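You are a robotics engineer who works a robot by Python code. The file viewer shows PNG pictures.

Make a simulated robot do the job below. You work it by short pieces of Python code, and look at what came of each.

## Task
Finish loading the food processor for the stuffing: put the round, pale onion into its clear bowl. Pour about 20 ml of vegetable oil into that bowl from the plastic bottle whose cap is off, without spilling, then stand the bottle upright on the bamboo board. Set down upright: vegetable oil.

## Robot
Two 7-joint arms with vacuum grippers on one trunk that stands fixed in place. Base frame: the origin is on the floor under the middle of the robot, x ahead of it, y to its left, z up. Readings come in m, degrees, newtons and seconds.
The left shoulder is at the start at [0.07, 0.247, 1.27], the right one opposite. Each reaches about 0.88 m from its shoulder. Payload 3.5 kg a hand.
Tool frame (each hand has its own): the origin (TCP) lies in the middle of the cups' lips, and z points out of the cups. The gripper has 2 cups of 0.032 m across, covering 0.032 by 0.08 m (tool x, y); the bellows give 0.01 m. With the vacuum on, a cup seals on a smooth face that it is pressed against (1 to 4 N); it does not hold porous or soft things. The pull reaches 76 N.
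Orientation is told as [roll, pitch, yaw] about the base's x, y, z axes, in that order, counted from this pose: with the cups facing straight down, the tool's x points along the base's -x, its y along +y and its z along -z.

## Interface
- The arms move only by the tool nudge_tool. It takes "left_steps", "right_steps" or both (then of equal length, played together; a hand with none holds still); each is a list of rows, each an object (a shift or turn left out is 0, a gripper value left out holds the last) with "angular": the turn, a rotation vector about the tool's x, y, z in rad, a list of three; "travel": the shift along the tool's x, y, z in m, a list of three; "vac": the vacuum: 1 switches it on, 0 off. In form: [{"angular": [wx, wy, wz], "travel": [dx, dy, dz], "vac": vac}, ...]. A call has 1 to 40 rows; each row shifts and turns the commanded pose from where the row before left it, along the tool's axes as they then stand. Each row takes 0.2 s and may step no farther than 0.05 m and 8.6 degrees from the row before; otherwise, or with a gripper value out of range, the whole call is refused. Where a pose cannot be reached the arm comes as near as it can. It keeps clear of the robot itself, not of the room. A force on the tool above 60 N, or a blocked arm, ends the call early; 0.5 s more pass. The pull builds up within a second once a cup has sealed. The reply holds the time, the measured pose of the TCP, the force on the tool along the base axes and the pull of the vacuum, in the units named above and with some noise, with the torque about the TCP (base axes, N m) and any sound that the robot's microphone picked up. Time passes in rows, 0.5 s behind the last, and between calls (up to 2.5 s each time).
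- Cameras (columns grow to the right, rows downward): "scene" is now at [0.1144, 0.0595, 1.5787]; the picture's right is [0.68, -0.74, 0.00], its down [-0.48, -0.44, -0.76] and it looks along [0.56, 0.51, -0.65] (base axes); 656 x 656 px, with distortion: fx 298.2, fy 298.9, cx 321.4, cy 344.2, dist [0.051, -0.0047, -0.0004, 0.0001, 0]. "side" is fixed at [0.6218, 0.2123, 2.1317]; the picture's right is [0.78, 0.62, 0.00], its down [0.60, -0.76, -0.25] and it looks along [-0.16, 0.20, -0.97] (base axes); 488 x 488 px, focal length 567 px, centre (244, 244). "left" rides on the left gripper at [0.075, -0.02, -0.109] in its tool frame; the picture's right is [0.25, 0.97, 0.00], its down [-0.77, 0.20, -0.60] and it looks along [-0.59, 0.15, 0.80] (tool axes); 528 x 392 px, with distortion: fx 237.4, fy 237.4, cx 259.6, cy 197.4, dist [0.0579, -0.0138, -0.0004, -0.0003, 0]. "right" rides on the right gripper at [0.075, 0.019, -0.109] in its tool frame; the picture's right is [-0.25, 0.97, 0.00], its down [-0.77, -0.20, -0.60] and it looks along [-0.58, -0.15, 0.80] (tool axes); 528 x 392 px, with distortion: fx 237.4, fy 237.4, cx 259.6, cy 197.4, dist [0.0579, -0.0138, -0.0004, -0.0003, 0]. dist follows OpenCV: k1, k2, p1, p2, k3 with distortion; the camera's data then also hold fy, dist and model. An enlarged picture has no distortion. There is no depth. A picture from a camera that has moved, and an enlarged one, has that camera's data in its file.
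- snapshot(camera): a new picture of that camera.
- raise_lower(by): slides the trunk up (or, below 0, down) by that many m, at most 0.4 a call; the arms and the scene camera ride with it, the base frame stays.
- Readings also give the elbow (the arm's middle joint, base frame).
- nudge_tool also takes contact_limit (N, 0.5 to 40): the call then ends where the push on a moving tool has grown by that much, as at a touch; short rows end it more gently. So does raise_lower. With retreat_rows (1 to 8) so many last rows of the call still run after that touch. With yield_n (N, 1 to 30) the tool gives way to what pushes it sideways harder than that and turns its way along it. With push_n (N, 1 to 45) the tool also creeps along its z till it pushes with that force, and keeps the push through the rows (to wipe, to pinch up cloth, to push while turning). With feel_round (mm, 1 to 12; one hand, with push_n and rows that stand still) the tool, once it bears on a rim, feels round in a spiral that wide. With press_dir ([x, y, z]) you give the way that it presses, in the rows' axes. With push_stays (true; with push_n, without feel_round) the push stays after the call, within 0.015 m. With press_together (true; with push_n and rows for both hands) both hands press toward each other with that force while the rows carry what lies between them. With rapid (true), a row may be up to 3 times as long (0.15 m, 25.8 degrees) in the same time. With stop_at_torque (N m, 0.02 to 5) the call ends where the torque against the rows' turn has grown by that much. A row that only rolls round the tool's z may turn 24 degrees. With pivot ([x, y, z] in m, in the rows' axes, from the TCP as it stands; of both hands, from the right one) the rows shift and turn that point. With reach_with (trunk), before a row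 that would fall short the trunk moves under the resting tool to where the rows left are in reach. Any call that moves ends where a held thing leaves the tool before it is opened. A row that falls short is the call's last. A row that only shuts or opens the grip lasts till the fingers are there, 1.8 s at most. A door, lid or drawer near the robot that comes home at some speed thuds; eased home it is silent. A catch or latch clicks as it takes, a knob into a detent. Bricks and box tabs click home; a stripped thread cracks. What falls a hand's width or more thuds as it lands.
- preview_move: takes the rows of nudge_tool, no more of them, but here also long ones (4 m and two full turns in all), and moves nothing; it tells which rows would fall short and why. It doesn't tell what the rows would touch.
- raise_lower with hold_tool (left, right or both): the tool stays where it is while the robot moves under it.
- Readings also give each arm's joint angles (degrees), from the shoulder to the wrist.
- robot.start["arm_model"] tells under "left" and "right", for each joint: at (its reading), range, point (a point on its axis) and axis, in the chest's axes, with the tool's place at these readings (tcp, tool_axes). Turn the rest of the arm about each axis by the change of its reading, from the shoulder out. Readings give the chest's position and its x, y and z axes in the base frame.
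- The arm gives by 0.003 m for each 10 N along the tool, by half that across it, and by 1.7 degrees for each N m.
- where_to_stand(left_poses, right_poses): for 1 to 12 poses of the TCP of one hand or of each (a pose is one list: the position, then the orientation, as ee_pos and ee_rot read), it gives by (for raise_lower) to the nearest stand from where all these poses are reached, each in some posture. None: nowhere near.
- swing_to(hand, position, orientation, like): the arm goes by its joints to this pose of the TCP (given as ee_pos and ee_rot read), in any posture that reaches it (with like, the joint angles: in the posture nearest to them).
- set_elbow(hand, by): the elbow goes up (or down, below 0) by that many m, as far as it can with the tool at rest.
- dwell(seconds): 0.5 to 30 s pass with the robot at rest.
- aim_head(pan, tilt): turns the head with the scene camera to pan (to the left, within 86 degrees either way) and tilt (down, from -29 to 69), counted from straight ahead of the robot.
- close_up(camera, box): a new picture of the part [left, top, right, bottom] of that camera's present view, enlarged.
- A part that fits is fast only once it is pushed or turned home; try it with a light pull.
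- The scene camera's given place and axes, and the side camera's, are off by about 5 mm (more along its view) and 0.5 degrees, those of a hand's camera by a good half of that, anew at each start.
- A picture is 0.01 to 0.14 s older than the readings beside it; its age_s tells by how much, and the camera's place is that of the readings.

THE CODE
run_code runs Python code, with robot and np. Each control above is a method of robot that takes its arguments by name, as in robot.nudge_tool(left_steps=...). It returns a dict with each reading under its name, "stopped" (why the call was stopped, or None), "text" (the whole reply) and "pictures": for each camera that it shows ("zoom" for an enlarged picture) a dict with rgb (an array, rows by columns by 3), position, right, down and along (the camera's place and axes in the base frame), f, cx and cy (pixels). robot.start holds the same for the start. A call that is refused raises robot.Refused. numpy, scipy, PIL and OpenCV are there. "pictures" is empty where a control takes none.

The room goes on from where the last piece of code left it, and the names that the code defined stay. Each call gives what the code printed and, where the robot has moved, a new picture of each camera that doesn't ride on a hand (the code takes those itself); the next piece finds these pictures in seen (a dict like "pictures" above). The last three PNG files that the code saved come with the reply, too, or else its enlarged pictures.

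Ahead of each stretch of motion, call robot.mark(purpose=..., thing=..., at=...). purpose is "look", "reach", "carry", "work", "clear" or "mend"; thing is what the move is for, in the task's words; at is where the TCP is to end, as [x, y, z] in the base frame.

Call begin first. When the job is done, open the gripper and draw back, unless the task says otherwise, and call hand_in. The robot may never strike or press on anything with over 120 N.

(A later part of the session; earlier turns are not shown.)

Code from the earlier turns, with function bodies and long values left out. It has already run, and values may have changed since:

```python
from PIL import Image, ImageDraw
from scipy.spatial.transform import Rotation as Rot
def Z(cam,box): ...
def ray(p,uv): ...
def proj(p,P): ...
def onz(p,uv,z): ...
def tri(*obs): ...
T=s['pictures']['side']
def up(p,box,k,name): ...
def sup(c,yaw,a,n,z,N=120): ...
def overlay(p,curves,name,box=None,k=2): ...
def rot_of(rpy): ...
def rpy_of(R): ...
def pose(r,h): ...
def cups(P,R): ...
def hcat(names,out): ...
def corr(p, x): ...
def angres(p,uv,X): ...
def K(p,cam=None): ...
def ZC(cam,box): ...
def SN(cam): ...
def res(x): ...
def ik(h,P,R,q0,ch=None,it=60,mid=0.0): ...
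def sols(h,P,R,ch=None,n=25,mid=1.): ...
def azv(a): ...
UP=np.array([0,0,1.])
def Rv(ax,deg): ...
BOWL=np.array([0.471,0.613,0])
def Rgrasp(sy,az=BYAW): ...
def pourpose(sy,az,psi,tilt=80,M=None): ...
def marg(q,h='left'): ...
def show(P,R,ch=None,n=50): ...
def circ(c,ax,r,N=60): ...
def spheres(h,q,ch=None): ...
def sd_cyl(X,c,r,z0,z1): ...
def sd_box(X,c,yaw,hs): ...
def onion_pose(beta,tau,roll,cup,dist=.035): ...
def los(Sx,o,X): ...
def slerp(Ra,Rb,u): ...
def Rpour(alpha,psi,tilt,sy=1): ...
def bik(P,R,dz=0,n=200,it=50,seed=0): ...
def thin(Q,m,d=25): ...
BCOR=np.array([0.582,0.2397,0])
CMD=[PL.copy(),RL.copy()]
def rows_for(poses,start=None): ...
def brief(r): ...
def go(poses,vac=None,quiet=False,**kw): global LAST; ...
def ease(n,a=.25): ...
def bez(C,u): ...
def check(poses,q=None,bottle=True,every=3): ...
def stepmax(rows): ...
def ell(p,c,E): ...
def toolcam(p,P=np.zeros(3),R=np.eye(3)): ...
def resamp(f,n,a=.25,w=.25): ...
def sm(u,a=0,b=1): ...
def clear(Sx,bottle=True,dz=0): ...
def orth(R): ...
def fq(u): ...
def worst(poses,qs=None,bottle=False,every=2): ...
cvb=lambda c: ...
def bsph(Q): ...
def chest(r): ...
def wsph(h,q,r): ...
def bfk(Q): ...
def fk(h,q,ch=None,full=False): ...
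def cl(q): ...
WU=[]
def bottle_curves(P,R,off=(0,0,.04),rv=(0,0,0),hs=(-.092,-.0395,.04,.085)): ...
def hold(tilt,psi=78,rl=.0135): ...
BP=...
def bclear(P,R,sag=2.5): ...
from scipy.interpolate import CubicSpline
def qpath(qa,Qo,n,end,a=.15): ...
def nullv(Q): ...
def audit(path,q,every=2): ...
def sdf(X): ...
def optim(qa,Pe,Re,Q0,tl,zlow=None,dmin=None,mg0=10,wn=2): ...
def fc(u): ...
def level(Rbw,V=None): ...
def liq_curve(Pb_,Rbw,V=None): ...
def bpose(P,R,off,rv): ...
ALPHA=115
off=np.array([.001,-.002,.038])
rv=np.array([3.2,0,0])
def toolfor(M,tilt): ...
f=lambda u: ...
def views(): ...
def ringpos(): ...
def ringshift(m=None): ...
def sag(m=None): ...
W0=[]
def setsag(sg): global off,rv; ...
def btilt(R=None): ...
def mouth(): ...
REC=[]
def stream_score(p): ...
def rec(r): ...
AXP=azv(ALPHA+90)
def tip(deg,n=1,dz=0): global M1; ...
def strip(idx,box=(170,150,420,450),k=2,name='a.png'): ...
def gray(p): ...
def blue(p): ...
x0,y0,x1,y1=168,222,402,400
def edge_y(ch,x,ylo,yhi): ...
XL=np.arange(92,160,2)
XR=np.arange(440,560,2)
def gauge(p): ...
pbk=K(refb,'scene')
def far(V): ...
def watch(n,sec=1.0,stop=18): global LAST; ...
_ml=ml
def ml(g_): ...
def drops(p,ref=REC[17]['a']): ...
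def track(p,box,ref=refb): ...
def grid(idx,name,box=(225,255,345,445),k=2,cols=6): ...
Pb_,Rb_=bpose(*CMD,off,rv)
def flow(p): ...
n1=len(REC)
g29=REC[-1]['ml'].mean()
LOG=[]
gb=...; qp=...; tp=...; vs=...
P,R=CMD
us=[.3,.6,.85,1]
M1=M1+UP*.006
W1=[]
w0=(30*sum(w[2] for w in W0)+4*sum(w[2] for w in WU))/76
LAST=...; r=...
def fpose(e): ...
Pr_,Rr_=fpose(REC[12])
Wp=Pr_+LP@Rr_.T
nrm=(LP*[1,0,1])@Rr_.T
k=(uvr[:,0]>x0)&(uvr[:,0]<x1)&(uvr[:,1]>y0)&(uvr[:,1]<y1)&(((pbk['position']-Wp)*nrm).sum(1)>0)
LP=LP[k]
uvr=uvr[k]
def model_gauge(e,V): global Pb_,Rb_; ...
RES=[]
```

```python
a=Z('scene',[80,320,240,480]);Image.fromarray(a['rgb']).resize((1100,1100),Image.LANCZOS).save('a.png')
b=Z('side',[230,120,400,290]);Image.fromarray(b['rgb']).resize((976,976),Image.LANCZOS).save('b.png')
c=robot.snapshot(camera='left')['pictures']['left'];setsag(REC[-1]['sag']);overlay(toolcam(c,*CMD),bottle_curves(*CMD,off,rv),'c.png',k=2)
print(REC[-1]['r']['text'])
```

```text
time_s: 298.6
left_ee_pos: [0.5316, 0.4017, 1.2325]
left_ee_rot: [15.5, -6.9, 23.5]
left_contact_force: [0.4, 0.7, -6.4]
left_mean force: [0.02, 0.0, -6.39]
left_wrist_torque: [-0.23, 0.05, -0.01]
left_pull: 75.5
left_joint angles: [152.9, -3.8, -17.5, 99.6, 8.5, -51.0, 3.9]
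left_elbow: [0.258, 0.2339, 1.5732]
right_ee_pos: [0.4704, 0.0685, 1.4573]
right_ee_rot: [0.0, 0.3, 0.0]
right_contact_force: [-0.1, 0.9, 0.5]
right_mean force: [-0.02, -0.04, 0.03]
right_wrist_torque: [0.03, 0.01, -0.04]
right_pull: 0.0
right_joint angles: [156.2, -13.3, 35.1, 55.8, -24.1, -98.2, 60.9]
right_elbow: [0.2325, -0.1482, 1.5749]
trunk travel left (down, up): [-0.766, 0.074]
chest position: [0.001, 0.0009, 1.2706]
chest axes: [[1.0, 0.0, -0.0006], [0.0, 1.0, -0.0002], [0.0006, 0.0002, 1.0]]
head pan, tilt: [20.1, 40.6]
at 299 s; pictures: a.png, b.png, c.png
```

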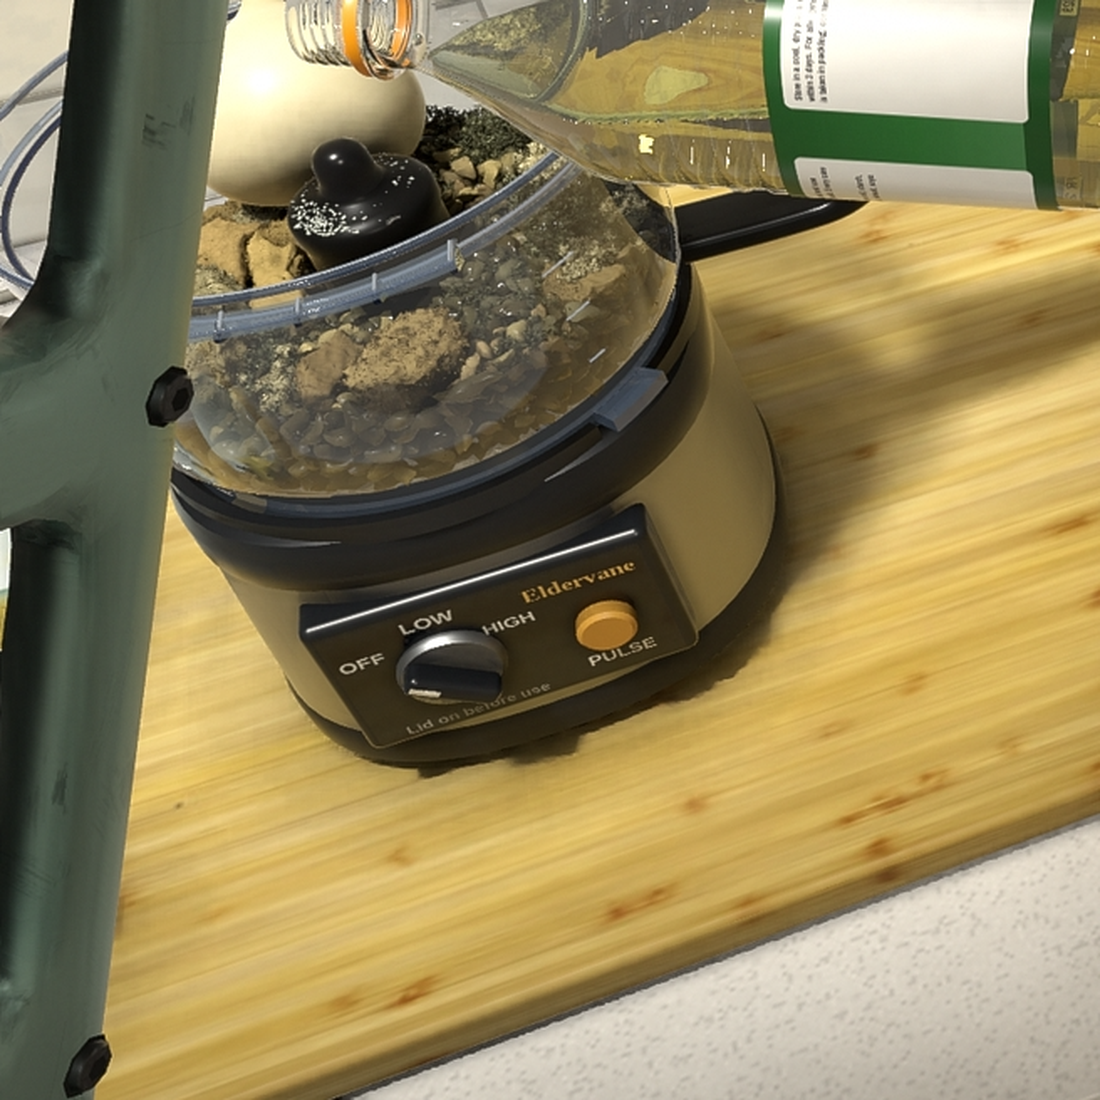

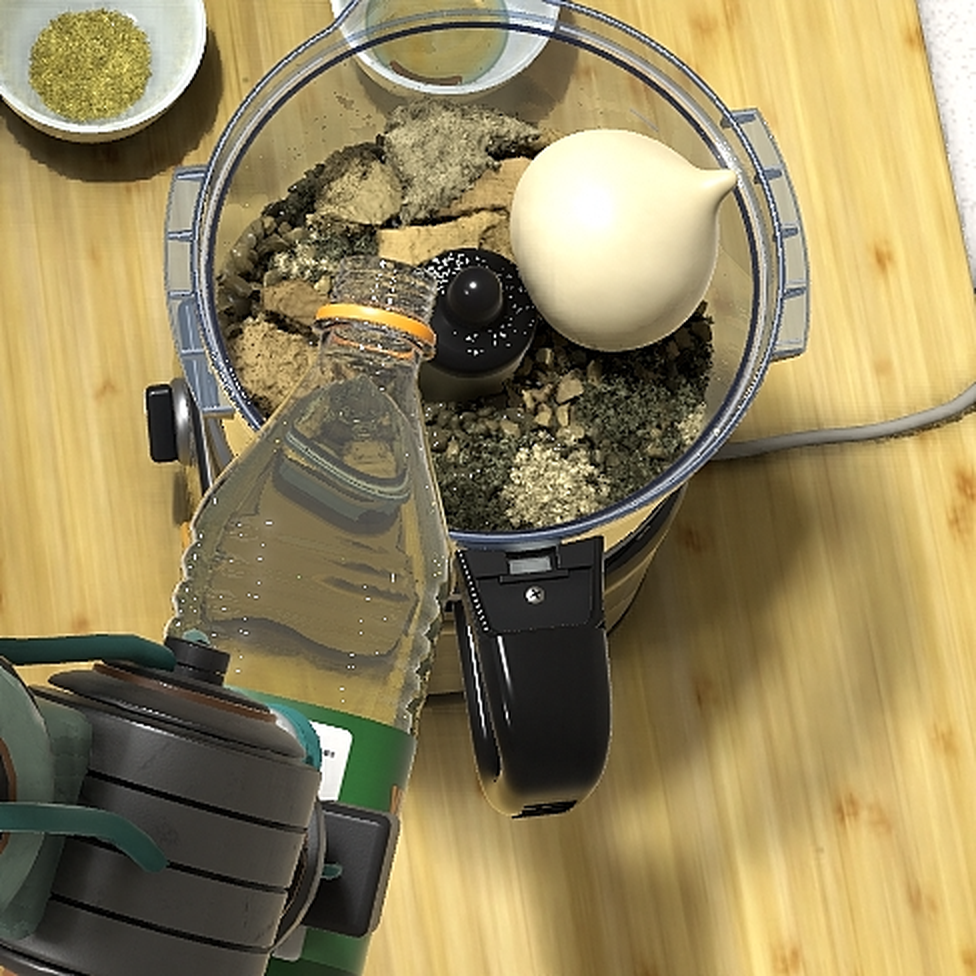

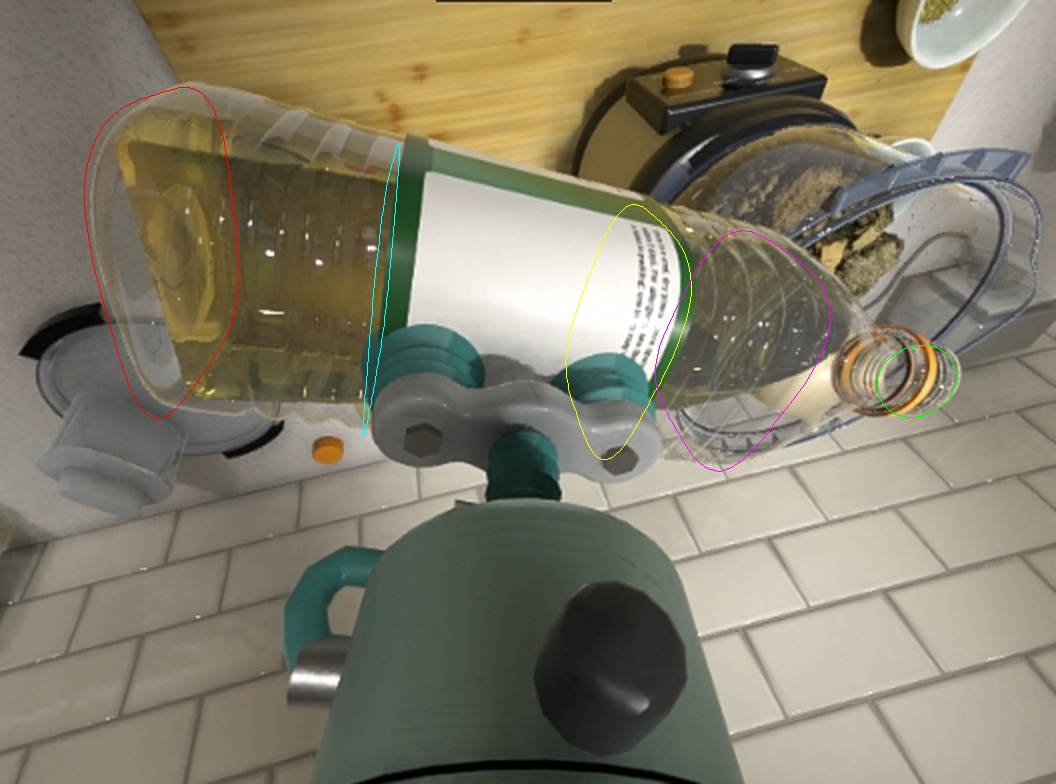

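```python
CHP,CHR=chest(LAST);SR=spheres('right',LAST['right_joint angles'])
setsag(4.7);off=np.array([.001,-.005,.039]);RREL=Rot.from_rotvec(np.radians(rv)).as_matrix()
BS=np.array([(*(off+RREL@[0,y_,0]),r_) for y_,r_ in((-.062,.046),(-.02,.046),(.02,.046),(.055,.046),(.085,.043),(.115,.031),(.14,.021),(.165,.02))]);MT=off+RREL@[0,.178,0]
def place_pose(B,az,h=0):
    Rbw=Rgrasp(1,az);R=Rbw@RREL.T;return B+UP*(.922+h+.1005)-R@off,R
qa=ik('left',*CMD,LAST['left_joint angles'])[0]
def moment(q):
    t,Rt,P,A=fk('left',q,None,True);return 3*(P[1,1]+P[3,1])/2+1.5*P[3,1]+1.5*(P[3,1]+P[4,1])/2+1.5*(P[4,1]+P[5,1])/2+(P[5,1]+t[1])/2
print('moment at lean',moment([83.1,51.2,40.3,93.5,-52.7,-16.4,172.4]),'now',moment(qa)+.22)
for u,v in((.068,.13),(.068,.18),(.068,.23)):
  for az in(15,25,35):
    B=BCOR+azv(135)*u+azv(45)*v;P,R=place_pose(B,az);Q,m=bik(P,R,0,400);k=(Q[:,5]>20)&(Q[:,0]>70);Q=Q[k];m=m[k]
    print(u,v,B.round(3),az)
    for i in thin(Q,m,25)[:4]:
        X,rr_,_,_=bsph(Q[i:i+1]);print('     ',Q[i].round(),round(m[i]),round(moment(Q[i])+.22,2),(sdf(X[0])-rr_[:,None]).min(0).round(3),clear(spheres('left',Q[i]),False)['board'])
```

```text
moment at lean 3.4942366067411217 now 2.5673848382909656
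0.068 0.13 [0.626 0.38  0.   ] 15
      [105.  14.  -3. 112.  -4. 105. -95.] 10 2.91 [0.071 0.049 0.052 0.187] 0.033
      [104.  22.  10. 111.  22. 105. -82.] 10 3.05 [0.071 0.049 0.052 0.23 ] 0.033
      [ 103.    5.  -15.  111.  -32.  106. -108.] 9 2.77 [0.071 0.049 0.052 0.153] 0.033
      [ 99.  31.  26. 109.  53. 108. -68.] 7 3.2 [0.071 0.049 0.052 0.283] 0.033
0.068 0.13 [0.626 0.38  0.   ] 25
      [ 102.   26.   15.  111.    1.  107. -110.] 8 3.08 [0.102 0.049 0.081 0.256] 0.033
      [ 103.   16.    1.  110.  -29.  108. -124.] 7 2.92 [0.102 0.049 0.081 0.207] 0.033
      [ 97.  35.  32. 110.  31. 108. -95.] 7 3.21 [0.092 0.049 0.081 0.297] 0.033
      [  99.    5.  -14.  107.  -61.  112. -138.] 3 2.7 [0.102 0.049 0.081 0.165] 0.033
0.068 0.13 [0.626 0.38  0.   ] 35
      [  95.   33.   31.  107.    1.  111. -124.] 4 3.12 [0.091 0.049 0.112 0.293] 0.034
      [  88.   39.   48.  107.   27.  112. -111.] 3 3.21 [0.058 0.049 0.112 0.327] 0.034
      [  99.   24.   16.  107.  -28.  112. -137.] 3 2.98 [0.12  0.049 0.112 0.252] 0.034
0.068 0.18 [0.661 0.415 0.   ] 15
      [105.  14.  -5. 104.  -1.  97. -89.] 18 3.04 [0.035 0.044 0.042 0.193] 0.023
      [104.  20.   6. 103.  30.  98. -70.] 17 3.1 [0.035 0.044 0.042 0.22 ] 0.023
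      [ 103.    9.  -16.  103.  -31.   98. -108.] 17 2.98 [0.035 0.044 0.042 0.175] 0.023
      [100.  25.  17. 101.  56. 100. -54.] 15 3.16 [0.035 0.044 0.042 0.252] 0.024
0.068 0.18 [0.661 0.415 0.   ] 25
      [ 103.   26.   11.  103.    0.   99. -107.] 16 3.19 [0.066 0.044 0.062 0.254] 0.029
      [101.  30.  22. 103.  26.  99. -92.] 16 3.23 [0.066 0.044 0.062 0.274] 0.029
      [ 103.   21.    1.  103.  -28.   99. -124.] 16 3.12 [0.066 0.044 0.062 0.23 ] 0.029
      [ 95.  34.  37. 100.  56. 102. -73.] 13 3.27 [0.066 0.044 0.062 0.299] 0.029
0.068 0.18 [0.661 0.415 0.   ] 35
      [  97.   34.   29.  101.    0.  103. -122.] 12 3.25 [0.085 0.044 0.089 0.294] 0.033
      [  92.   38.   42.  100.   27.  104. -107.] 11 3.29 [0.073 0.044 0.089 0.315] 0.033
      [  99.   28.   17.  100.  -27.  104. -138.] 11 3.17 [0.096 0.044 0.089 0.272] 0.033
      [ 85.  40.  57.  97.  52. 106. -92.] 9 3.29 [0.051 0.044 0.089 0.331] 0.033
0.068 0.23 [0.697 0.45  0.   ] 15
      [  99.   15.  -19.   91.  -57.   90. -130.] 25 3.26 [0.01  0.035 0.027 0.219] 0.022
      [ 99.  15.   3.  91.  55.  90. -40.] 25 3.06 [0.01  0.035 0.044 0.211] 0.022
      [104.  14.  -9.  96.   0.  90. -84.] 25 3.14 [0.01  0.035 0.044 0.197] 0.022
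      [ 102.   14.  -15.   95.  -27.   90. -105.] 25 3.18 [0.01  0.035 0.044 0.201] 0.022
0.068 0.23 [0.697 0.45  0.   ] 25
      [ 103.   25.    9.   95.    1.   91. -103.] 24 3.29 [0.037 0.047 0.06  0.254] 0.022
      [102.  26.  15.  94.  26.  91. -84.] 24 3.25 [0.037 0.047 0.06  0.257] 0.022
      [ 98.  25.  23.  90.  59.  91. -58.] 24 3.18 [0.037 0.047 0.06  0.26 ] 0.022
      [ 101.   24.    0.   93.  -39.   91. -134.] 24 3.32 [0.037 0.047 0.059 0.257] 0.022
0.068 0.23 [0.697 0.45  0.   ] 35
      [  97.   34.   26.   92.   -1.   94. -121.] 21 3.36 [0.067 0.047 0.083 0.295] 0.022
      [  97.   32.   19.   91.  -27.   95. -140.] 20 3.35 [0.067 0.047 0.083 0.29 ] 0.022
      [  95.   35.   36.   91.   28.   95. -101.] 20 3.33 [0.067 0.047 0.083 0.3  ] 0.022
      [ 91.  34.  44.  88.  53.  95. -82.] 20 3.28 [0.067 0.047 0.083 0.303] 0.022
at 299 s; pictures: none, as the robot has not moved
```

```python
BPL=BCOR+azv(135)*.07+azv(45)*.16;AZP=19
Pe,Re=place_pose(BPL,AZP,.025)
A_,RA=CMD[0].copy(),CMD[1].copy();Rb0=RA@RREL;C0=A_+RA@off;C1=Pe+Re@off;t00=np.degrees(np.arccos(Rb0[2,1]))
def Rmid(u): return Rv(azv(ALPHA+90),t00*(1-u))@Rgrasp(1,108+(AZP-108)*sm(u,.02,1)**.8)
dR=Rot.from_matrix(Rb0@Rmid(0).T).as_rotvec()
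def f(u):
    Rbw=Rot.from_rotvec(dR*(1-u)).as_matrix()@Rmid(u);R=Rbw@RREL.T
    return bez([C0,C0+[.01,0,-.005],C1+[-.01,-.01,.11],C1],u)-R@off,R
def bclear(P,R,sag=None):
    X=P+((off+(BP-[0,.1005,0])@RREL.T))@R.T
    return np.round([sd_cyl(X,BOWL,.098,.92,1.165).min(),sd_box(X,BOWL+azv(-45)*.14+UP*1.11,-45,np.array([.045,.021,.05])).min(),X[:,2].min()-.922],3)
back=resamp(f,32,.2,.25);print(stepmax(rows_for(back)));q=audit(back,qa)
Q0=[];q=qa
for u in np.linspace(0,1,17)[1:]:q=ik('left',*f(u),q)[0];Q0.append(q)
Qb,c=optim(qa,Pe,Re,np.array(Q0),lambda U:np.interp(U,[0,.15,1],[74,56,12]),zlow=lambda U:.94+0*U,dmin=lambda U:np.interp(U,[0,.1,.3,1],[0,.012,.035,.035]),mg0=13)
back2=qpath(qa,Qb,32,(Pe,Re),.2);print(c,stepmax(rows_for(back2)));q=audit(back2,qa);print([round(moment(x)+.22,2) for x in Qb])
```

```text
(np.float64(0.012494316573999709), np.float64(5.135277640122433))
1 [152.  -5. -18.  99.   9. -51.   4.] 0.0 18 tilt 73 [0.534 0.401 1.232] mouth [0.46 0.57 1.22] [0.014 0.024 0.217] [0.165 0.141 0.294 0.074]
3 [151.  -8. -18. 100.  11. -49.   4.] 0.0 15 tilt 69 [0.536 0.397 1.23 ] mouth [0.47 0.57 1.23] [0.02  0.028 0.21 ] [0.17  0.141 0.295 0.055]
5 [150. -14. -18. 103.  13. -43.   6.] 0.0 9 tilt 63 [0.54  0.392 1.226] mouth [0.47 0.56 1.25] [0.027 0.03  0.199] [0.175 0.143 0.294 0.033]
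7 [148. -20. -17. 107.  16. -34.   8.] 0.0 3 tilt 57 [0.545 0.386 1.219] mouth [0.48 0.55 1.26] [0.033 0.027 0.186] [0.179 0.144 0.289 0.018]
9 [147. -22. -12. 111.  25. -23.   9.] 0.0 1 tilt 51 [0.55 0.38 1.21] mouth [0.5  0.54 1.28] [0.04  0.024 0.174] [0.181 0.143 0.281 0.014]
11 [145. -22.  -6. 114.  36. -12.  10.] 0.0 1 tilt 47 [0.555 0.376 1.2  ] mouth [0.51 0.53 1.28] [0.046 0.021 0.162] [0.18  0.141 0.27  0.009]
13 [141. -22.  -3. 117.  45.  -1.  13.] 0.0 1 tilt 42 [0.561 0.374 1.188] mouth [0.52 0.52 1.29] [0.054 0.016 0.151] [0.178 0.137 0.243 0.004]
15 [135. -22.  -1. 119.  55.  10.  18.] 0.0 1 tilt 38 [0.567 0.373 1.175] mouth [0.54 0.51 1.29] [0.063 0.01  0.14 ] [0.174 0.132 0.214 0.01 ]
17 [127. -22.  -1. 119.  65.  20.  23.] 0.0 1 tilt 33 [0.573 0.373 1.161] mouth [0.56 0.5  1.3 ] [0.072 0.006 0.128] [0.169 0.126 0.184 0.025]
19 [119. -22.  -4. 119.  74.  29.  29.] 0.0 1 tilt 29 [0.58  0.374 1.146] mouth [0.57 0.48 1.29] [0.084 0.009 0.114] [0.157 0.12  0.152 0.022]
21 [110. -22. -10. 117.  83.  37.  35.] 0.0 1 tilt 24 [0.587 0.376 1.129] mouth [0.59 0.47 1.29] [0.094 0.015 0.099] [0.131 0.111 0.121 0.046]
23 [103. -22. -17. 113.  83.  43.  35.] 0.015 1 tilt 19 [0.595 0.38  1.109] mouth [0.61 0.45 1.28] [0.105 0.022 0.081] [0.102 0.093 0.093 0.075]
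25 [ 96. -22. -25. 108.  83.  48.  33.] 0.025 1 tilt 14 [0.602 0.384 1.087] mouth [0.62 0.43 1.26] [0.116 0.029 0.06 ] [0.077 0.077 0.072 0.113]
27 [ 89. -22. -30. 104.  83.  49.  31.] 0.027 1 tilt 9 [0.606 0.387 1.066] mouth [0.64 0.41 1.24] [0.125 0.038 0.042] [0.062 0.068 0.06  0.147]
29 [ 86. -22. -33. 102.  83.  49.  29.] 0.026 1 tilt 8 [0.608 0.388 1.052] mouth [0.64 0.41 1.23] [0.131 0.043 0.029] [0.056 0.066 0.056 0.166]
31 [ 85. -22. -33. 101.  83.  49.  28.] 0.025 1 tilt 8 [0.609 0.389 1.047] mouth [0.65 0.4  1.23] [0.133 0.044 0.025] [0.055 0.067 0.054 0.173]
168.17234426665826 (np.float64(0.017610840614942436), np.float64(6.303687609334804))
1 [153.  -4. -18. 100.   8. -49.   3.] 0.0 17 tilt 74 [0.535 0.402 1.233] mouth [0.47 0.57 1.22] [0.013 0.022 0.219] [0.165 0.141 0.294 0.08 ]
3 [153.  -6. -18. 102.   8. -44.   1.] 0.0 17 tilt 72 [0.544 0.404 1.233] mouth [0.49 0.58 1.23] [0.016 0.018 0.217] [0.166 0.14  0.296 0.072]
5 [153.  -9. -19. 104.   8. -34.  -3.] 0.0 14 tilt 69 [0.56  0.407 1.234] mouth [0.53 0.59 1.24] [0.025 0.015 0.213] [0.167 0.137 0.296 0.062]
7 [152. -11. -20. 107.   7. -21.  -8.] 0.0 12 tilt 64 [0.581 0.412 1.234] mouth [0.57 0.59 1.26] [0.043 0.009 0.208] [0.165 0.129 0.29  0.053]
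9 [150. -11. -21. 110.   6.  -6. -13.] 0.0 12 tilt 58 [0.604 0.418 1.231] mouth [0.62 0.59 1.28] [0.069 0.017 0.2  ] [0.156 0.116 0.259 0.044]
11 [146. -11. -22. 111.   7.  11. -14.] 0.0 12 tilt 53 [0.628 0.427 1.22 ] mouth [0.65 0.6  1.29] [0.092 0.028 0.188] [0.119 0.093 0.22  0.034]
13 [138. -10. -22. 111.  10.  28. -11.] 0.0 13 tilt 50 [0.651 0.438 1.2  ] mouth [0.68 0.6  1.29] [0.102 0.035 0.169] [0.089 0.062 0.178 0.029]
15 [128. -12. -22. 108.  25.  40.   1.] 0.0 11 tilt 45 [0.667 0.445 1.17 ] mouth [0.68 0.59 1.28] [0.104 0.037 0.141] [0.081 0.037 0.141 0.042]
17 [115. -12. -19. 103.  49.  48.  17.] 0.0 11 tilt 39 [0.671 0.442 1.137] mouth [0.67 0.57 1.27] [0.102 0.035 0.11 ] [0.081 0.037 0.114 0.041]
19 [105. -11. -19. 100.  68.  57.  30.] 0.0 12 tilt 33 [0.667 0.43  1.108] mouth [0.67 0.54 1.25] [0.11  0.032 0.083] [0.067 0.034 0.092 0.081]
21 [ 99. -10. -23. 100.  72.  70.  35.] 0.0 12 tilt 29 [0.662 0.418 1.085] mouth [0.7  0.51 1.24] [0.128 0.044 0.056] [0.049 0.035 0.075 0.109]
23 [ 96. -14. -30. 103.  67.  75.  31.] 0.0 9 tilt 22 [0.65  0.41  1.061] mouth [0.71 0.48 1.22] [0.139 0.052 0.026] [0.034 0.035 0.057 0.12 ]
25 [ 95. -17. -27. 105.  73.  63.  27.] 0.0 6 tilt 14 [0.631 0.405 1.049] mouth [0.69 0.46 1.21] [0.128 0.041 0.014] [0.047 0.053 0.052 0.121]
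27 [ 88. -21. -30. 104.  83.  53.  33.] 0.0 1 tilt 6 [0.618 0.398 1.048] mouth [0.67 0.43 1.22] [0.127 0.04  0.018] [0.056 0.067 0.05  0.155]
29 [ 86. -22. -33. 102.  83.  49.  30.] 0.017 1 tilt 6 [0.611 0.392 1.048] mouth [0.65 0.41 1.22] [0.131 0.042 0.023] [0.056 0.067 0.053 0.168]
31 [ 85. -22. -33. 101.  83.  49.  28.] 0.025 1 tilt 8 [0.609 0.389 1.047] mouth [0.65 0.4  1.23] [0.133 0.044 0.025] [0.055 0.067 0.054 0.173]
[np.float64(2.38), np.float64(2.34), np.float64(2.38), np.float64(2.42), np.float64(2.43), np.float64(2.39), np.float64(2.35), np.float64(2.33), np.float64(2.34), np.float64(2.39), np.float64(2.45), np.float64(2.47), np.float64(2.41), np.float64(2.3), np.float64(2.19), np.float64(2.12)]
at 299 s; pictures: none, as the robot has not moved
```

```python
qe=ik('left',Pe,Re,[106,19,2,107,0,101,-97])[0];print(qe.round())
U=np.linspace(0,1,17)[1:]
def smin(q):
    t,Rt,Pj,A=fk('left',q,None,True);return np.linalg.svd(np.r_[np.cross(A,t-Pj).T,.3*A.T])[1][-1]
Qb,c=optim(qa,Pe,Re,qa+(qe-qa)*U[:,None],lambda U:np.interp(U,[0,.15,1],[74,58,14]),zlow=lambda U:.94+0*U,dmin=lambda U:np.interp(U,[0,.1,.3,1],[0,.015,.035,.035]),mg0=13)
back2=qpath(qa,Qb,34,(Pe,Re),.2);print(c,stepmax(rows_for(back2)));q=audit(back2,qa);print([round(float(moment(x))+.22,2) for x in Qb]);print([round(float(smin(x)),3) for x in Qb])
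print(robot.preview_move(left_steps=rows_for(back2+[place_pose(BPL,AZP,-.005)]))['text'])
```

```text
[109.  20.   2. 111.   0. 100. -98.]
17.32672826539851 (np.float64(0.015733406206732175), np.float64(5.5755359734864784))
1 [153.  -4. -18. 100.   8. -50.   3.] 0.0 17 tilt 74 [0.533 0.401 1.232] mouth [0.47 0.57 1.22] [0.013 0.022 0.219] [0.165 0.141 0.294 0.08 ]
3 [153.  -6. -18. 101.   8. -46.  -0.] 0.0 17 tilt 73 [0.536 0.401 1.233] mouth [0.48 0.57 1.22] [0.015 0.019 0.218] [0.166 0.143 0.295 0.075]
5 [154.  -8. -19. 104.   6. -41.  -6.] 0.0 15 tilt 70 [0.54  0.4   1.234] mouth [0.51 0.58 1.23] [0.02  0.02  0.216] [0.169 0.144 0.296 0.068]
7 [155. -10. -20. 107.   4. -34. -13.] 0.0 13 tilt 67 [0.546 0.398 1.236] mouth [0.55 0.58 1.25] [0.032 0.021 0.213] [0.171 0.146 0.297 0.062]
9 [156. -11. -20. 110.   2. -25. -21.] 0.0 12 tilt 63 [0.553 0.396 1.237] mouth [0.59 0.57 1.26] [0.047 0.022 0.21 ] [0.172 0.147 0.296 0.061]
11 [157. -11. -21. 114.  -0. -17. -30.] 0.0 12 tilt 59 [0.559 0.393 1.236] mouth [0.62 0.56 1.27] [0.068 0.021 0.206] [0.171 0.145 0.29  0.065]
13 [157. -11. -22. 117.  -4.  -7. -39.] 0.0 12 tilt 55 [0.566 0.39  1.233] mouth [0.66 0.54 1.28] [0.089 0.024 0.199] [0.159 0.141 0.272 0.072]
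15 [157.  -9. -22. 120.  -7.   3. -49.] 0.0 13 tilt 51 [0.573 0.387 1.227] mouth [0.68 0.52 1.29] [0.109 0.032 0.19 ] [0.136 0.134 0.252 0.079]
17 [155.  -7. -23. 122. -11.  14. -60.] 0.0 15 tilt 45 [0.579 0.384 1.217] mouth [0.7  0.49 1.3 ] [0.121 0.041 0.176] [0.11  0.122 0.228 0.081]
19 [152.  -3. -24. 125. -15.  27. -72.] 0.0 18 tilt 37 [0.585 0.382 1.2  ] mouth [0.71 0.47 1.3 ] [0.127 0.045 0.157] [0.082 0.107 0.198 0.084]
21 [146.   0. -24. 126. -19.  42. -83.] 0.0 18 tilt 29 [0.591 0.382 1.177] mouth [0.71 0.44 1.3 ] [0.131 0.046 0.132] [0.056 0.089 0.163 0.089]
23 [138.   3. -23. 126. -22.  58. -91.] 0.0 18 tilt 20 [0.597 0.383 1.147] mouth [0.7  0.43 1.29] [0.132 0.047 0.104] [0.046 0.079 0.125 0.096]
25 [129.   4. -20. 124. -22.  73. -94.] 0.0 20 tilt 12 [0.602 0.385 1.117] mouth [0.69 0.42 1.27] [0.132 0.047 0.077] [0.05  0.077 0.088 0.114]
27 [120.   8. -15. 119. -18.  86. -97.] 0.0 25 tilt 3 [0.605 0.386 1.086] mouth [0.67 0.41 1.25] [0.133 0.047 0.053] [0.051 0.075 0.057 0.134]
29 [ 114.   12.  -10.  115.  -16.   94. -102.] 0.0 21 tilt 3 [0.608 0.388 1.064] mouth [0.66 0.41 1.24] [0.133 0.046 0.037] [0.055 0.077 0.047 0.164]
31 [ 110.   15.   -6.  111.  -16.   99. -105.] 0.0 16 tilt 7 [0.609 0.388 1.051] mouth [0.65 0.4  1.23] [0.133 0.045 0.028] [0.058 0.079 0.048 0.183]
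33 [ 109.   15.   -5.  110.  -16.  100. -106.] 0.0 15 tilt 8 [0.609 0.389 1.047] mouth [0.65 0.4  1.23] [0.133 0.044 0.025] [0.059 0.08  0.049 0.189]
[2.38, 2.32, 2.36, 2.42, 2.51, 2.59, 2.67, 2.73, 2.77, 2.79, 2.8, 2.81, 2.85, 2.9, 2.96, 3.01]
[0.143, 0.146, 0.146, 0.147, 0.132, 0.112, 0.092, 0.074, 0.056, 0.039, 0.028, 0.029, 0.043, 0.06, 0.078, 0.097]
every row is in reach
at 299 s; pictures: scene, side
```

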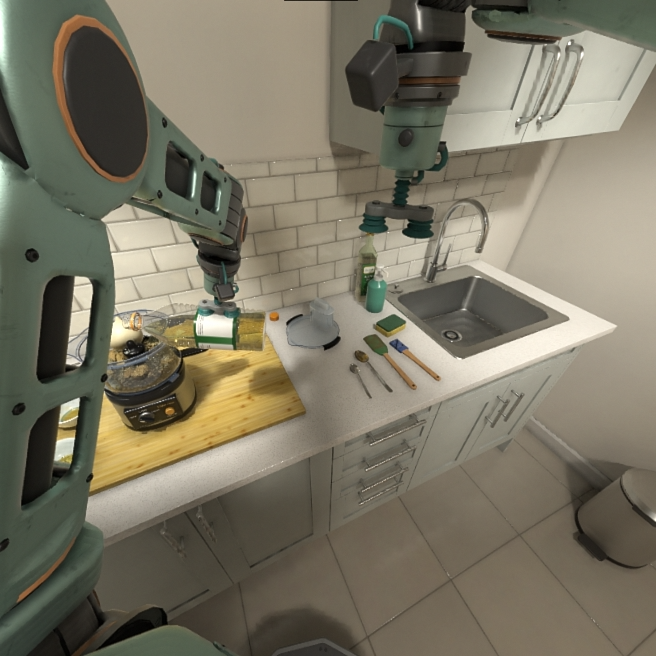

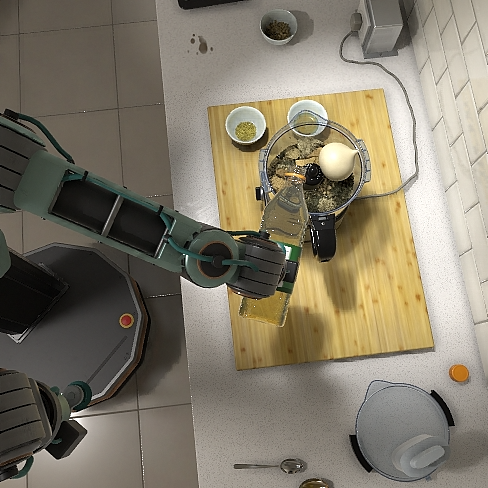

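```python
Mn=CMD[0]+CMD[1]@MT
def untilt(d,dz,dx,yaw,ps):
    Rr_=Rv(UP,-yaw)@Rv(AXP,-d)@Rv((CMD[1]@RREL)[:,1],-ps);return Mn+[dx,0,dz]+Rr_@(CMD[0]-Mn),Rr_@CMD[1]
qm1=ik('left',*untilt(6.5,.021,.002,.5,1),qa)[0];qm2=ik('left',*untilt(12.5,.043,.014,3.5,4),qm1)[0];print(qm1.round(),qm2.round())
Qb2,c=optim(qm2,Pe,Re,Qb,lambda U:np.interp(U,[0,.3,1],[62,52,14]),zlow=lambda U:.94+0*U,dmin=lambda U:np.interp(U,[0,.1,.3,1],[0.02,.028,.035,.035]),mg0=12)
allq=np.r_[[qa,qm1,qm2],Qb2];sl=np.r_[0,np.cumsum(np.linalg.norm(np.diff(allq,axis=0),axis=1))];cs=CubicSpline(sl/sl[-1],allq)
d0=CMD[0]-fk('left',qa)[0]
def f(u):
    P,R=fk('left',cs(u));return P,orth(R)
back3=resamp(f,38,.2,.25);back3[-1]=(Pe,Re);print(c,stepmax(rows_for(back3)));q=audit(back3,qa)
tx=robot.preview_move(left_steps=rows_for(back3+[place_pose(BPL,AZP,-.005)]))['text'];print(tx)
```

```text
[151.  -9. -18. 100.  11. -50.   3.] [150. -14. -19. 102.  12. -46.   1.]
19.1438474706856 (np.float64(0.015069573158156766), np.float64(5.2989898144380145))
1 [152.  -5. -18.  99.   9. -51.   4.] 0.0 18 tilt 73 [0.533 0.402 1.232] mouth [0.46 0.57 1.22] [0.014 0.024 0.218] [0.165 0.141 0.294 0.076]
3 [151.  -8. -18. 100.  10. -51.   3.] 0.0 15 tilt 69 [0.533 0.401 1.232] mouth [0.46 0.57 1.24] [0.019 0.029 0.213] [0.168 0.142 0.295 0.059]
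5 [150. -13. -19. 101.  12. -47.   2.] 0.0 10 tilt 63 [0.533 0.398 1.234] mouth [0.47 0.57 1.26] [0.029 0.035 0.208] [0.174 0.147 0.297 0.039]
7 [151. -16. -20. 105.  11. -41.  -4.] 0.0 7 tilt 60 [0.536 0.397 1.238] mouth [0.5  0.57 1.27] [0.037 0.035 0.208] [0.178 0.151 0.3   0.031]
9 [154. -15. -20. 108.   7. -34. -12.] 0.0 8 tilt 61 [0.542 0.396 1.241] mouth [0.54 0.58 1.27] [0.041 0.032 0.212] [0.178 0.153 0.301 0.04 ]
11 [156. -14. -21. 110.   3. -28. -20.] 0.0 9 tilt 61 [0.548 0.394 1.243] mouth [0.58 0.57 1.27] [0.051 0.031 0.214] [0.178 0.154 0.302 0.051]
13 [157. -13. -21. 113.  -0. -20. -28.] 0.0 10 tilt 59 [0.554 0.392 1.244] mouth [0.61 0.56 1.28] [0.067 0.031 0.213] [0.177 0.154 0.3   0.059]
15 [158. -12. -22. 116.  -3. -11. -37.] 0.0 11 tilt 56 [0.559 0.39  1.243] mouth [0.64 0.55 1.29] [0.086 0.031 0.209] [0.172 0.151 0.286 0.069]
17 [158. -10. -23. 119.  -7.  -2. -47.] 0.0 12 tilt 52 [0.565 0.388 1.238] mouth [0.67 0.52 1.3 ] [0.104 0.033 0.201] [0.15  0.144 0.267 0.08 ]
19 [157.  -8. -24. 122. -10.   8. -57.] 0.0 13 tilt 47 [0.571 0.386 1.228] mouth [0.69 0.5  1.3 ] [0.116 0.038 0.189] [0.124 0.133 0.244 0.087]
21 [155.  -4. -24. 124. -14.  20. -68.] 0.0 15 tilt 41 [0.577 0.385 1.214] mouth [0.71 0.48 1.3 ] [0.121 0.041 0.171] [0.095 0.117 0.216 0.091]
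23 [151.  -0. -25. 126. -18.  34. -80.] 0.0 18 tilt 34 [0.583 0.385 1.193] mouth [0.71 0.46 1.3 ] [0.124 0.042 0.148] [0.066 0.099 0.183 0.095]
25 [144.   3. -24. 127. -22.  48. -89.] 0.0 17 tilt 25 [0.589 0.386 1.166] mouth [0.71 0.44 1.3 ] [0.127 0.041 0.121] [0.046 0.083 0.146 0.1  ]
27 [135.   4. -22. 126. -24.  63. -94.] 0.0 18 tilt 17 [0.595 0.386 1.137] mouth [0.7  0.43 1.28] [0.128 0.043 0.094] [0.044 0.077 0.11  0.108]
29 [126.   6. -19. 123. -22.  77. -96.] 0.0 21 tilt 9 [0.601 0.387 1.107] mouth [0.68 0.42 1.27] [0.129 0.044 0.069] [0.05  0.077 0.076 0.126]
31 [ 119.    9.  -14.  118.  -20.   88. -100.] 0.0 26 tilt 2 [0.605 0.388 1.08 ] mouth [0.67 0.41 1.25] [0.131 0.045 0.048] [0.052 0.076 0.052 0.144]
33 [ 113.   13.   -9.  114.  -18.   95. -104.] 0.0 20 tilt 4 [0.607 0.388 1.061] mouth [0.66 0.41 1.24] [0.132 0.045 0.035] [0.055 0.077 0.046 0.167]
35 [ 110.   14.   -7.  111.  -18.   99. -107.] 0.0 16 tilt 7 [0.608 0.389 1.051] mouth [0.65 0.4  1.23] [0.133 0.045 0.027] [0.058 0.079 0.048 0.182]
37 [ 109.   15.   -6.  110.  -18.  100. -107.] 0.0 15 tilt 8 [0.609 0.389 1.047] mouth [0.65 0.4  1.23] [0.133 0.044 0.025] [0.059 0.08  0.049 0.187]
every row is in reach
at 299 s; pictures: scene, side
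```

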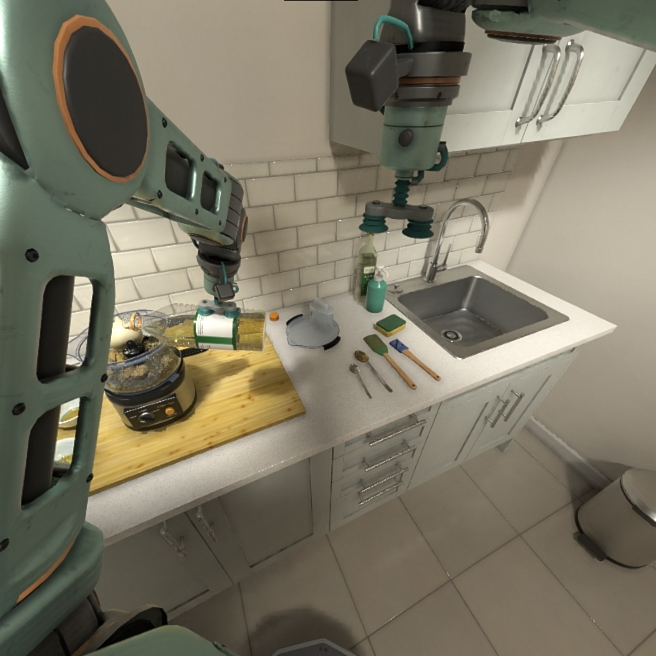

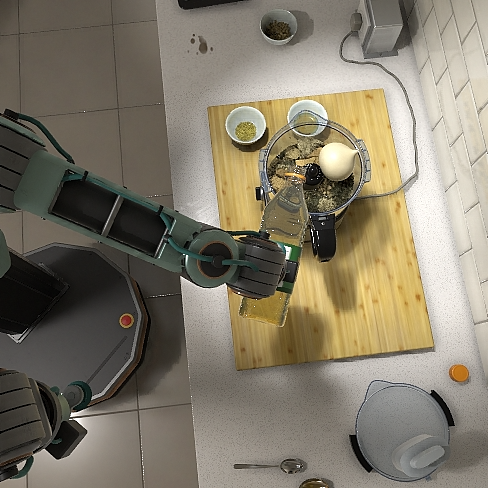

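```python
assert 'every row' in tx
robot.mark(purpose='carry',thing='vegetable oil bottle onto the bamboo board',at=place_pose(BPL,AZP)[0].round(3).tolist())
r=go(back3);print([l for l in r['text'].split('\n') if ':' not in l])
ww=toolcam(robot.snapshot(camera='left')['pictures']['left'],*CMD)
sc=SN('scene');c=proj(sc,BPL+UP*1.09)[0];ws=ZC('scene',[int(c[0]-65),int(c[1]-65),int(c[0]+65),int(c[1]+65)])
c=proj(K(T),BPL+UP*1.09)[0];wt_=ZC('side',[int(c[0]-55),int(c[1]-55),int(c[0]+55),int(c[1]+55)])
sr=SN('right');c=proj(sr,BPL+UP*1.09)[0];print(c)
cv=bottle_curves(*CMD,off,rv)
overlay(ws,cv,'a.png',k=1);overlay(wt_,cv,'t1.png',k=2);overlay(ww,cv,'c.png',k=2);overlay(sr,cv,'t2.png',(264,0,528,392),k=2);hcat(['t1.png','t2.png'],'b.png')
for n_ in('a.png','b.png','c.png'):Image.open(n_).save('v_'+n_)
```

```text
t 307.1 stop None pos [0.6089, 0.3877, 1.0479] rot [97.2, 0.0, -71.0] F [0.1, 0.1, -6.2] T [-0.14, 0.39, 0.1] pull 75.1 q [109.4, 14.3, -6.7, 110.7, -21.2, 99.8, -109.6] chest [0.0012, 0.0004, 1.2684]
  err mm [ 0.1 -0.9  0.7] deg [-0.16  0.47  0.  ]
[]
[449.0049 115.8986]
at 307 s; pictures: scene, side, v_a.png, v_b.png, v_c.png
```

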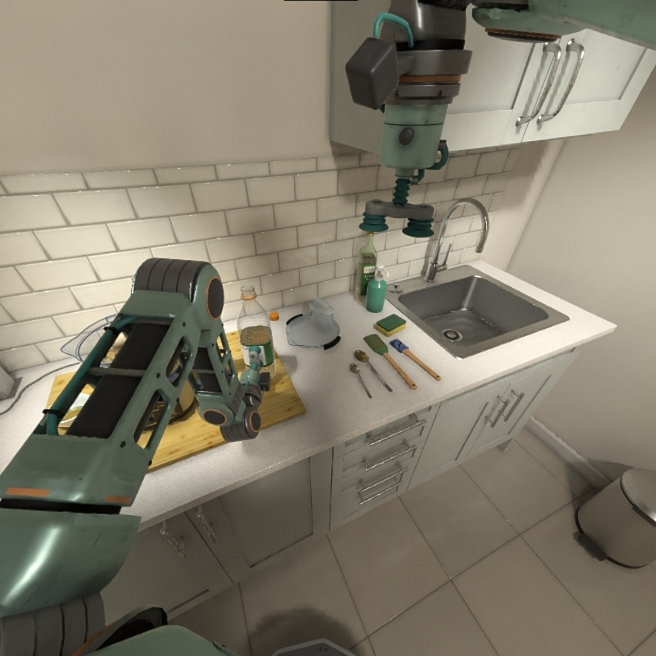

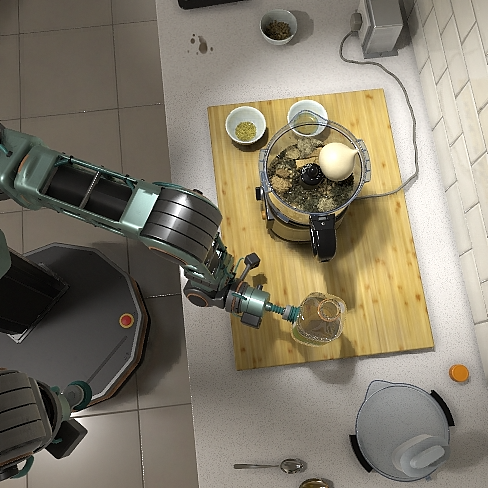

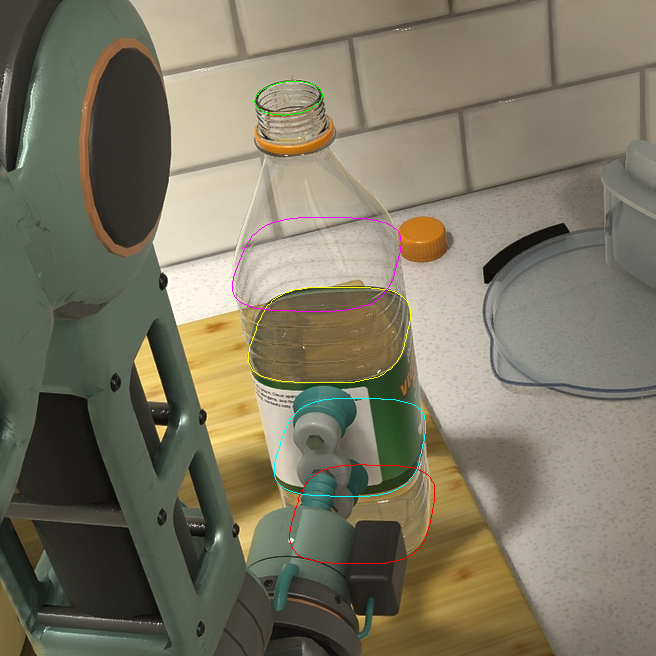

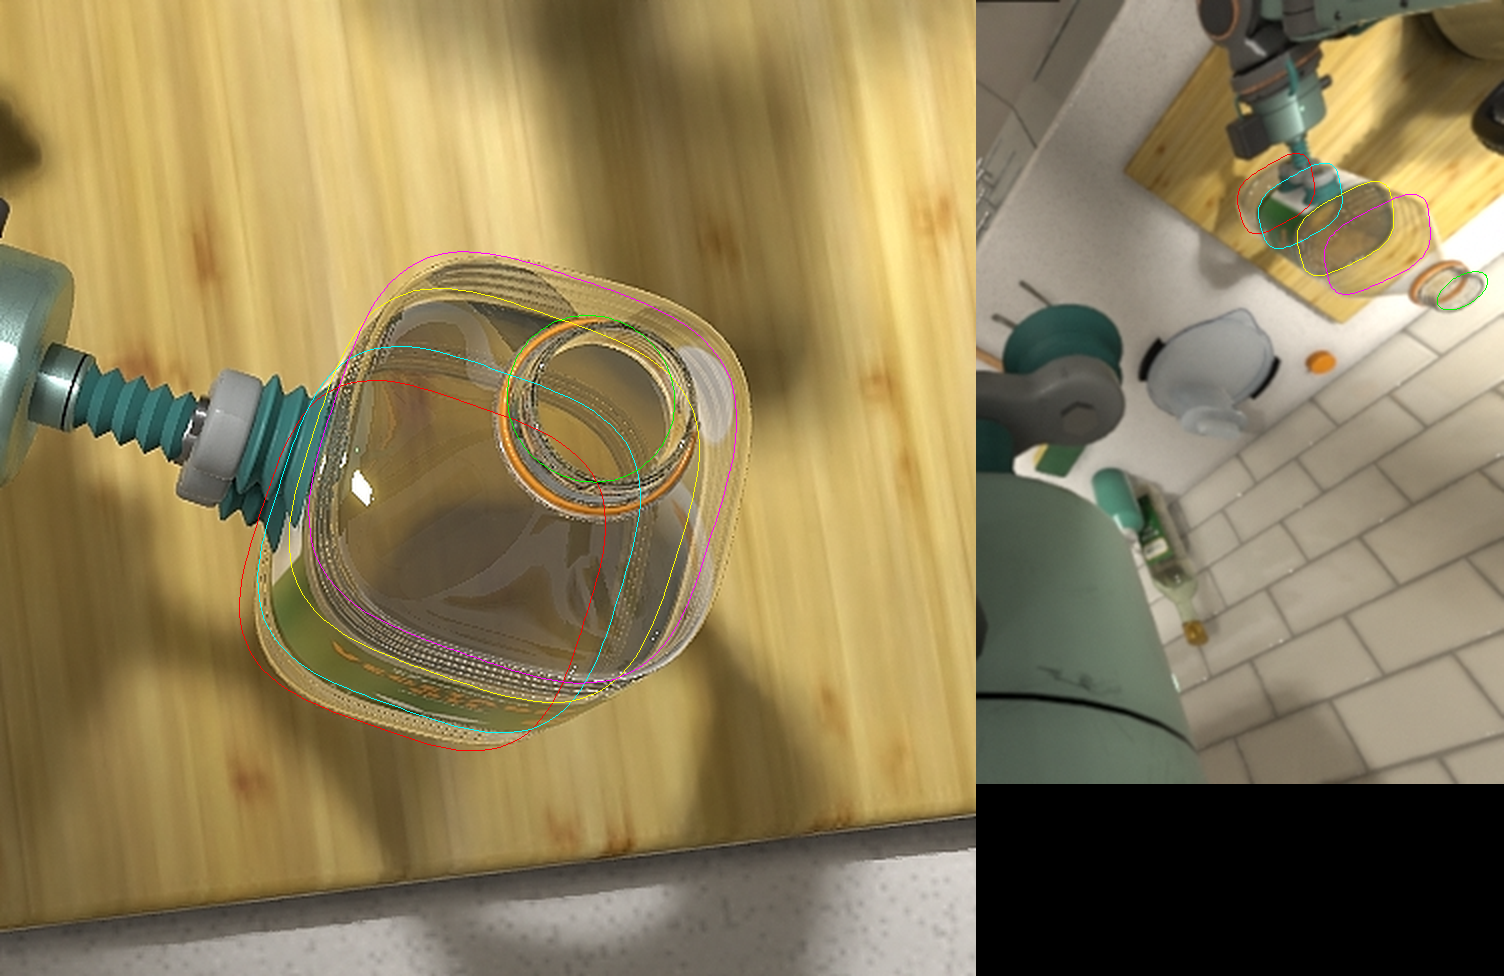

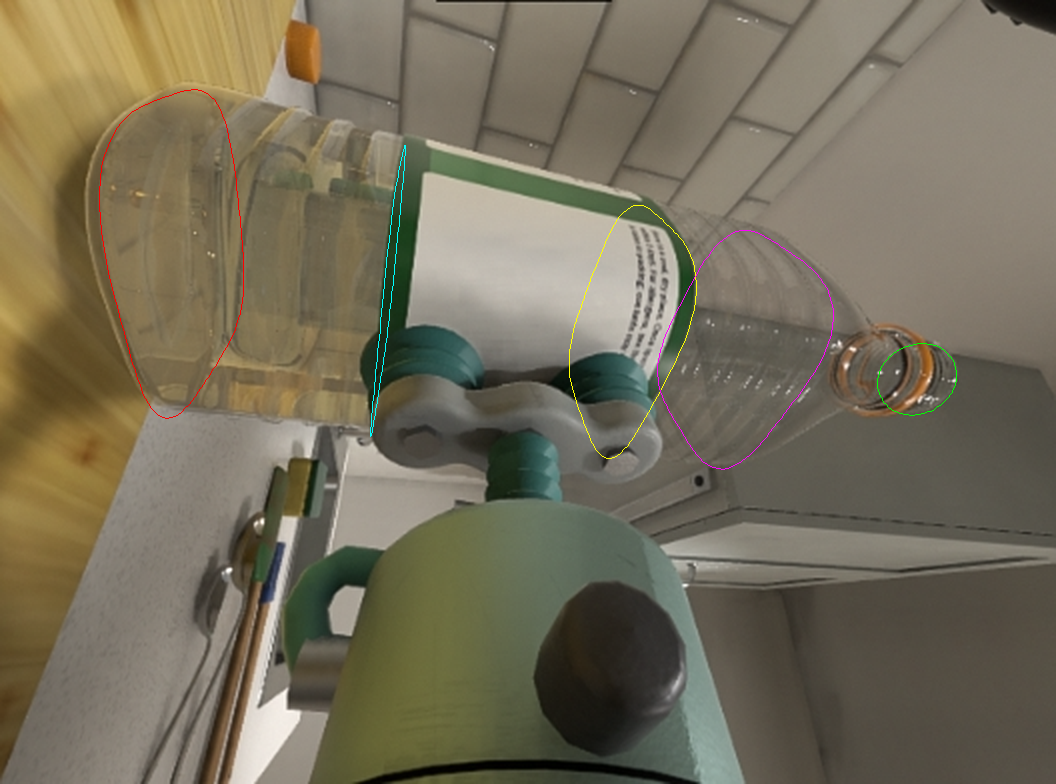

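```python
A_,RA=CMD[0].copy(),CMD[1].copy()
path=[(A_+azv(135)*.003*min(1,d/.016)-UP*d,RA) for d in [.004,.009,.014,.018,.020,.022,.024,.026,.028,.030,.032]]
r=go(path,contact_limit=6.5);print('down',A_[2]-r['left_ee_pos'][2]);CMD[1]=RA
r=robot.dwell(seconds=1);LAST=r;brief(r);print(r['left_mean force'])
ww=robot.snapshot(camera='left')['pictures']['left'];Image.fromarray(ww['rgb']).resize((1056,784)).save('c.png')
c=proj(sc,BPL+UP*1.06)[0];ws=ZC('scene',[int(c[0]-65),int(c[1]-65),int(c[0]+65),int(c[1]+65)]);Image.fromarray(ws['rgb']).save('a.png')
```

```text
t 309.5 stop stopped in row 9 (left hand): the force on the tool changed by as much as was asked; the commanded pose now lies on the row's line, as far along as the tool got pos [0.605, 0.3884, 1.0254] rot [97.9, 0.0, -70.9] F [0.2, 0.7, -2.5] T [-0.07, 0.2, 0.12] pull 75.9 q [105.3, 14.3, -6.1, 108.0, -20.7, 101.7, -108.6] chest [0.0008, -0.0001, 1.2683]
  err mm [-1.7 -2.3 10.2] deg [ 0.07 -0.19  0.1 ]
down 0.021829454767260836
t 310.6 stop None pos [0.6052, 0.3885, 1.0255] rot [97.9, -0.1, -70.9] F [-0.6, 0.2, -2.9] T [-0.09, 0.21, 0.07] pull 75.7 q [105.3, 14.3, -6.1, 108.0, -20.7, 101.6, -108.6] chest [0.0007, -0.0, 1.2684]
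[-0.27, 0.06, -2.94]
at 311 s; pictures: scene, side, c.png, a.png
```

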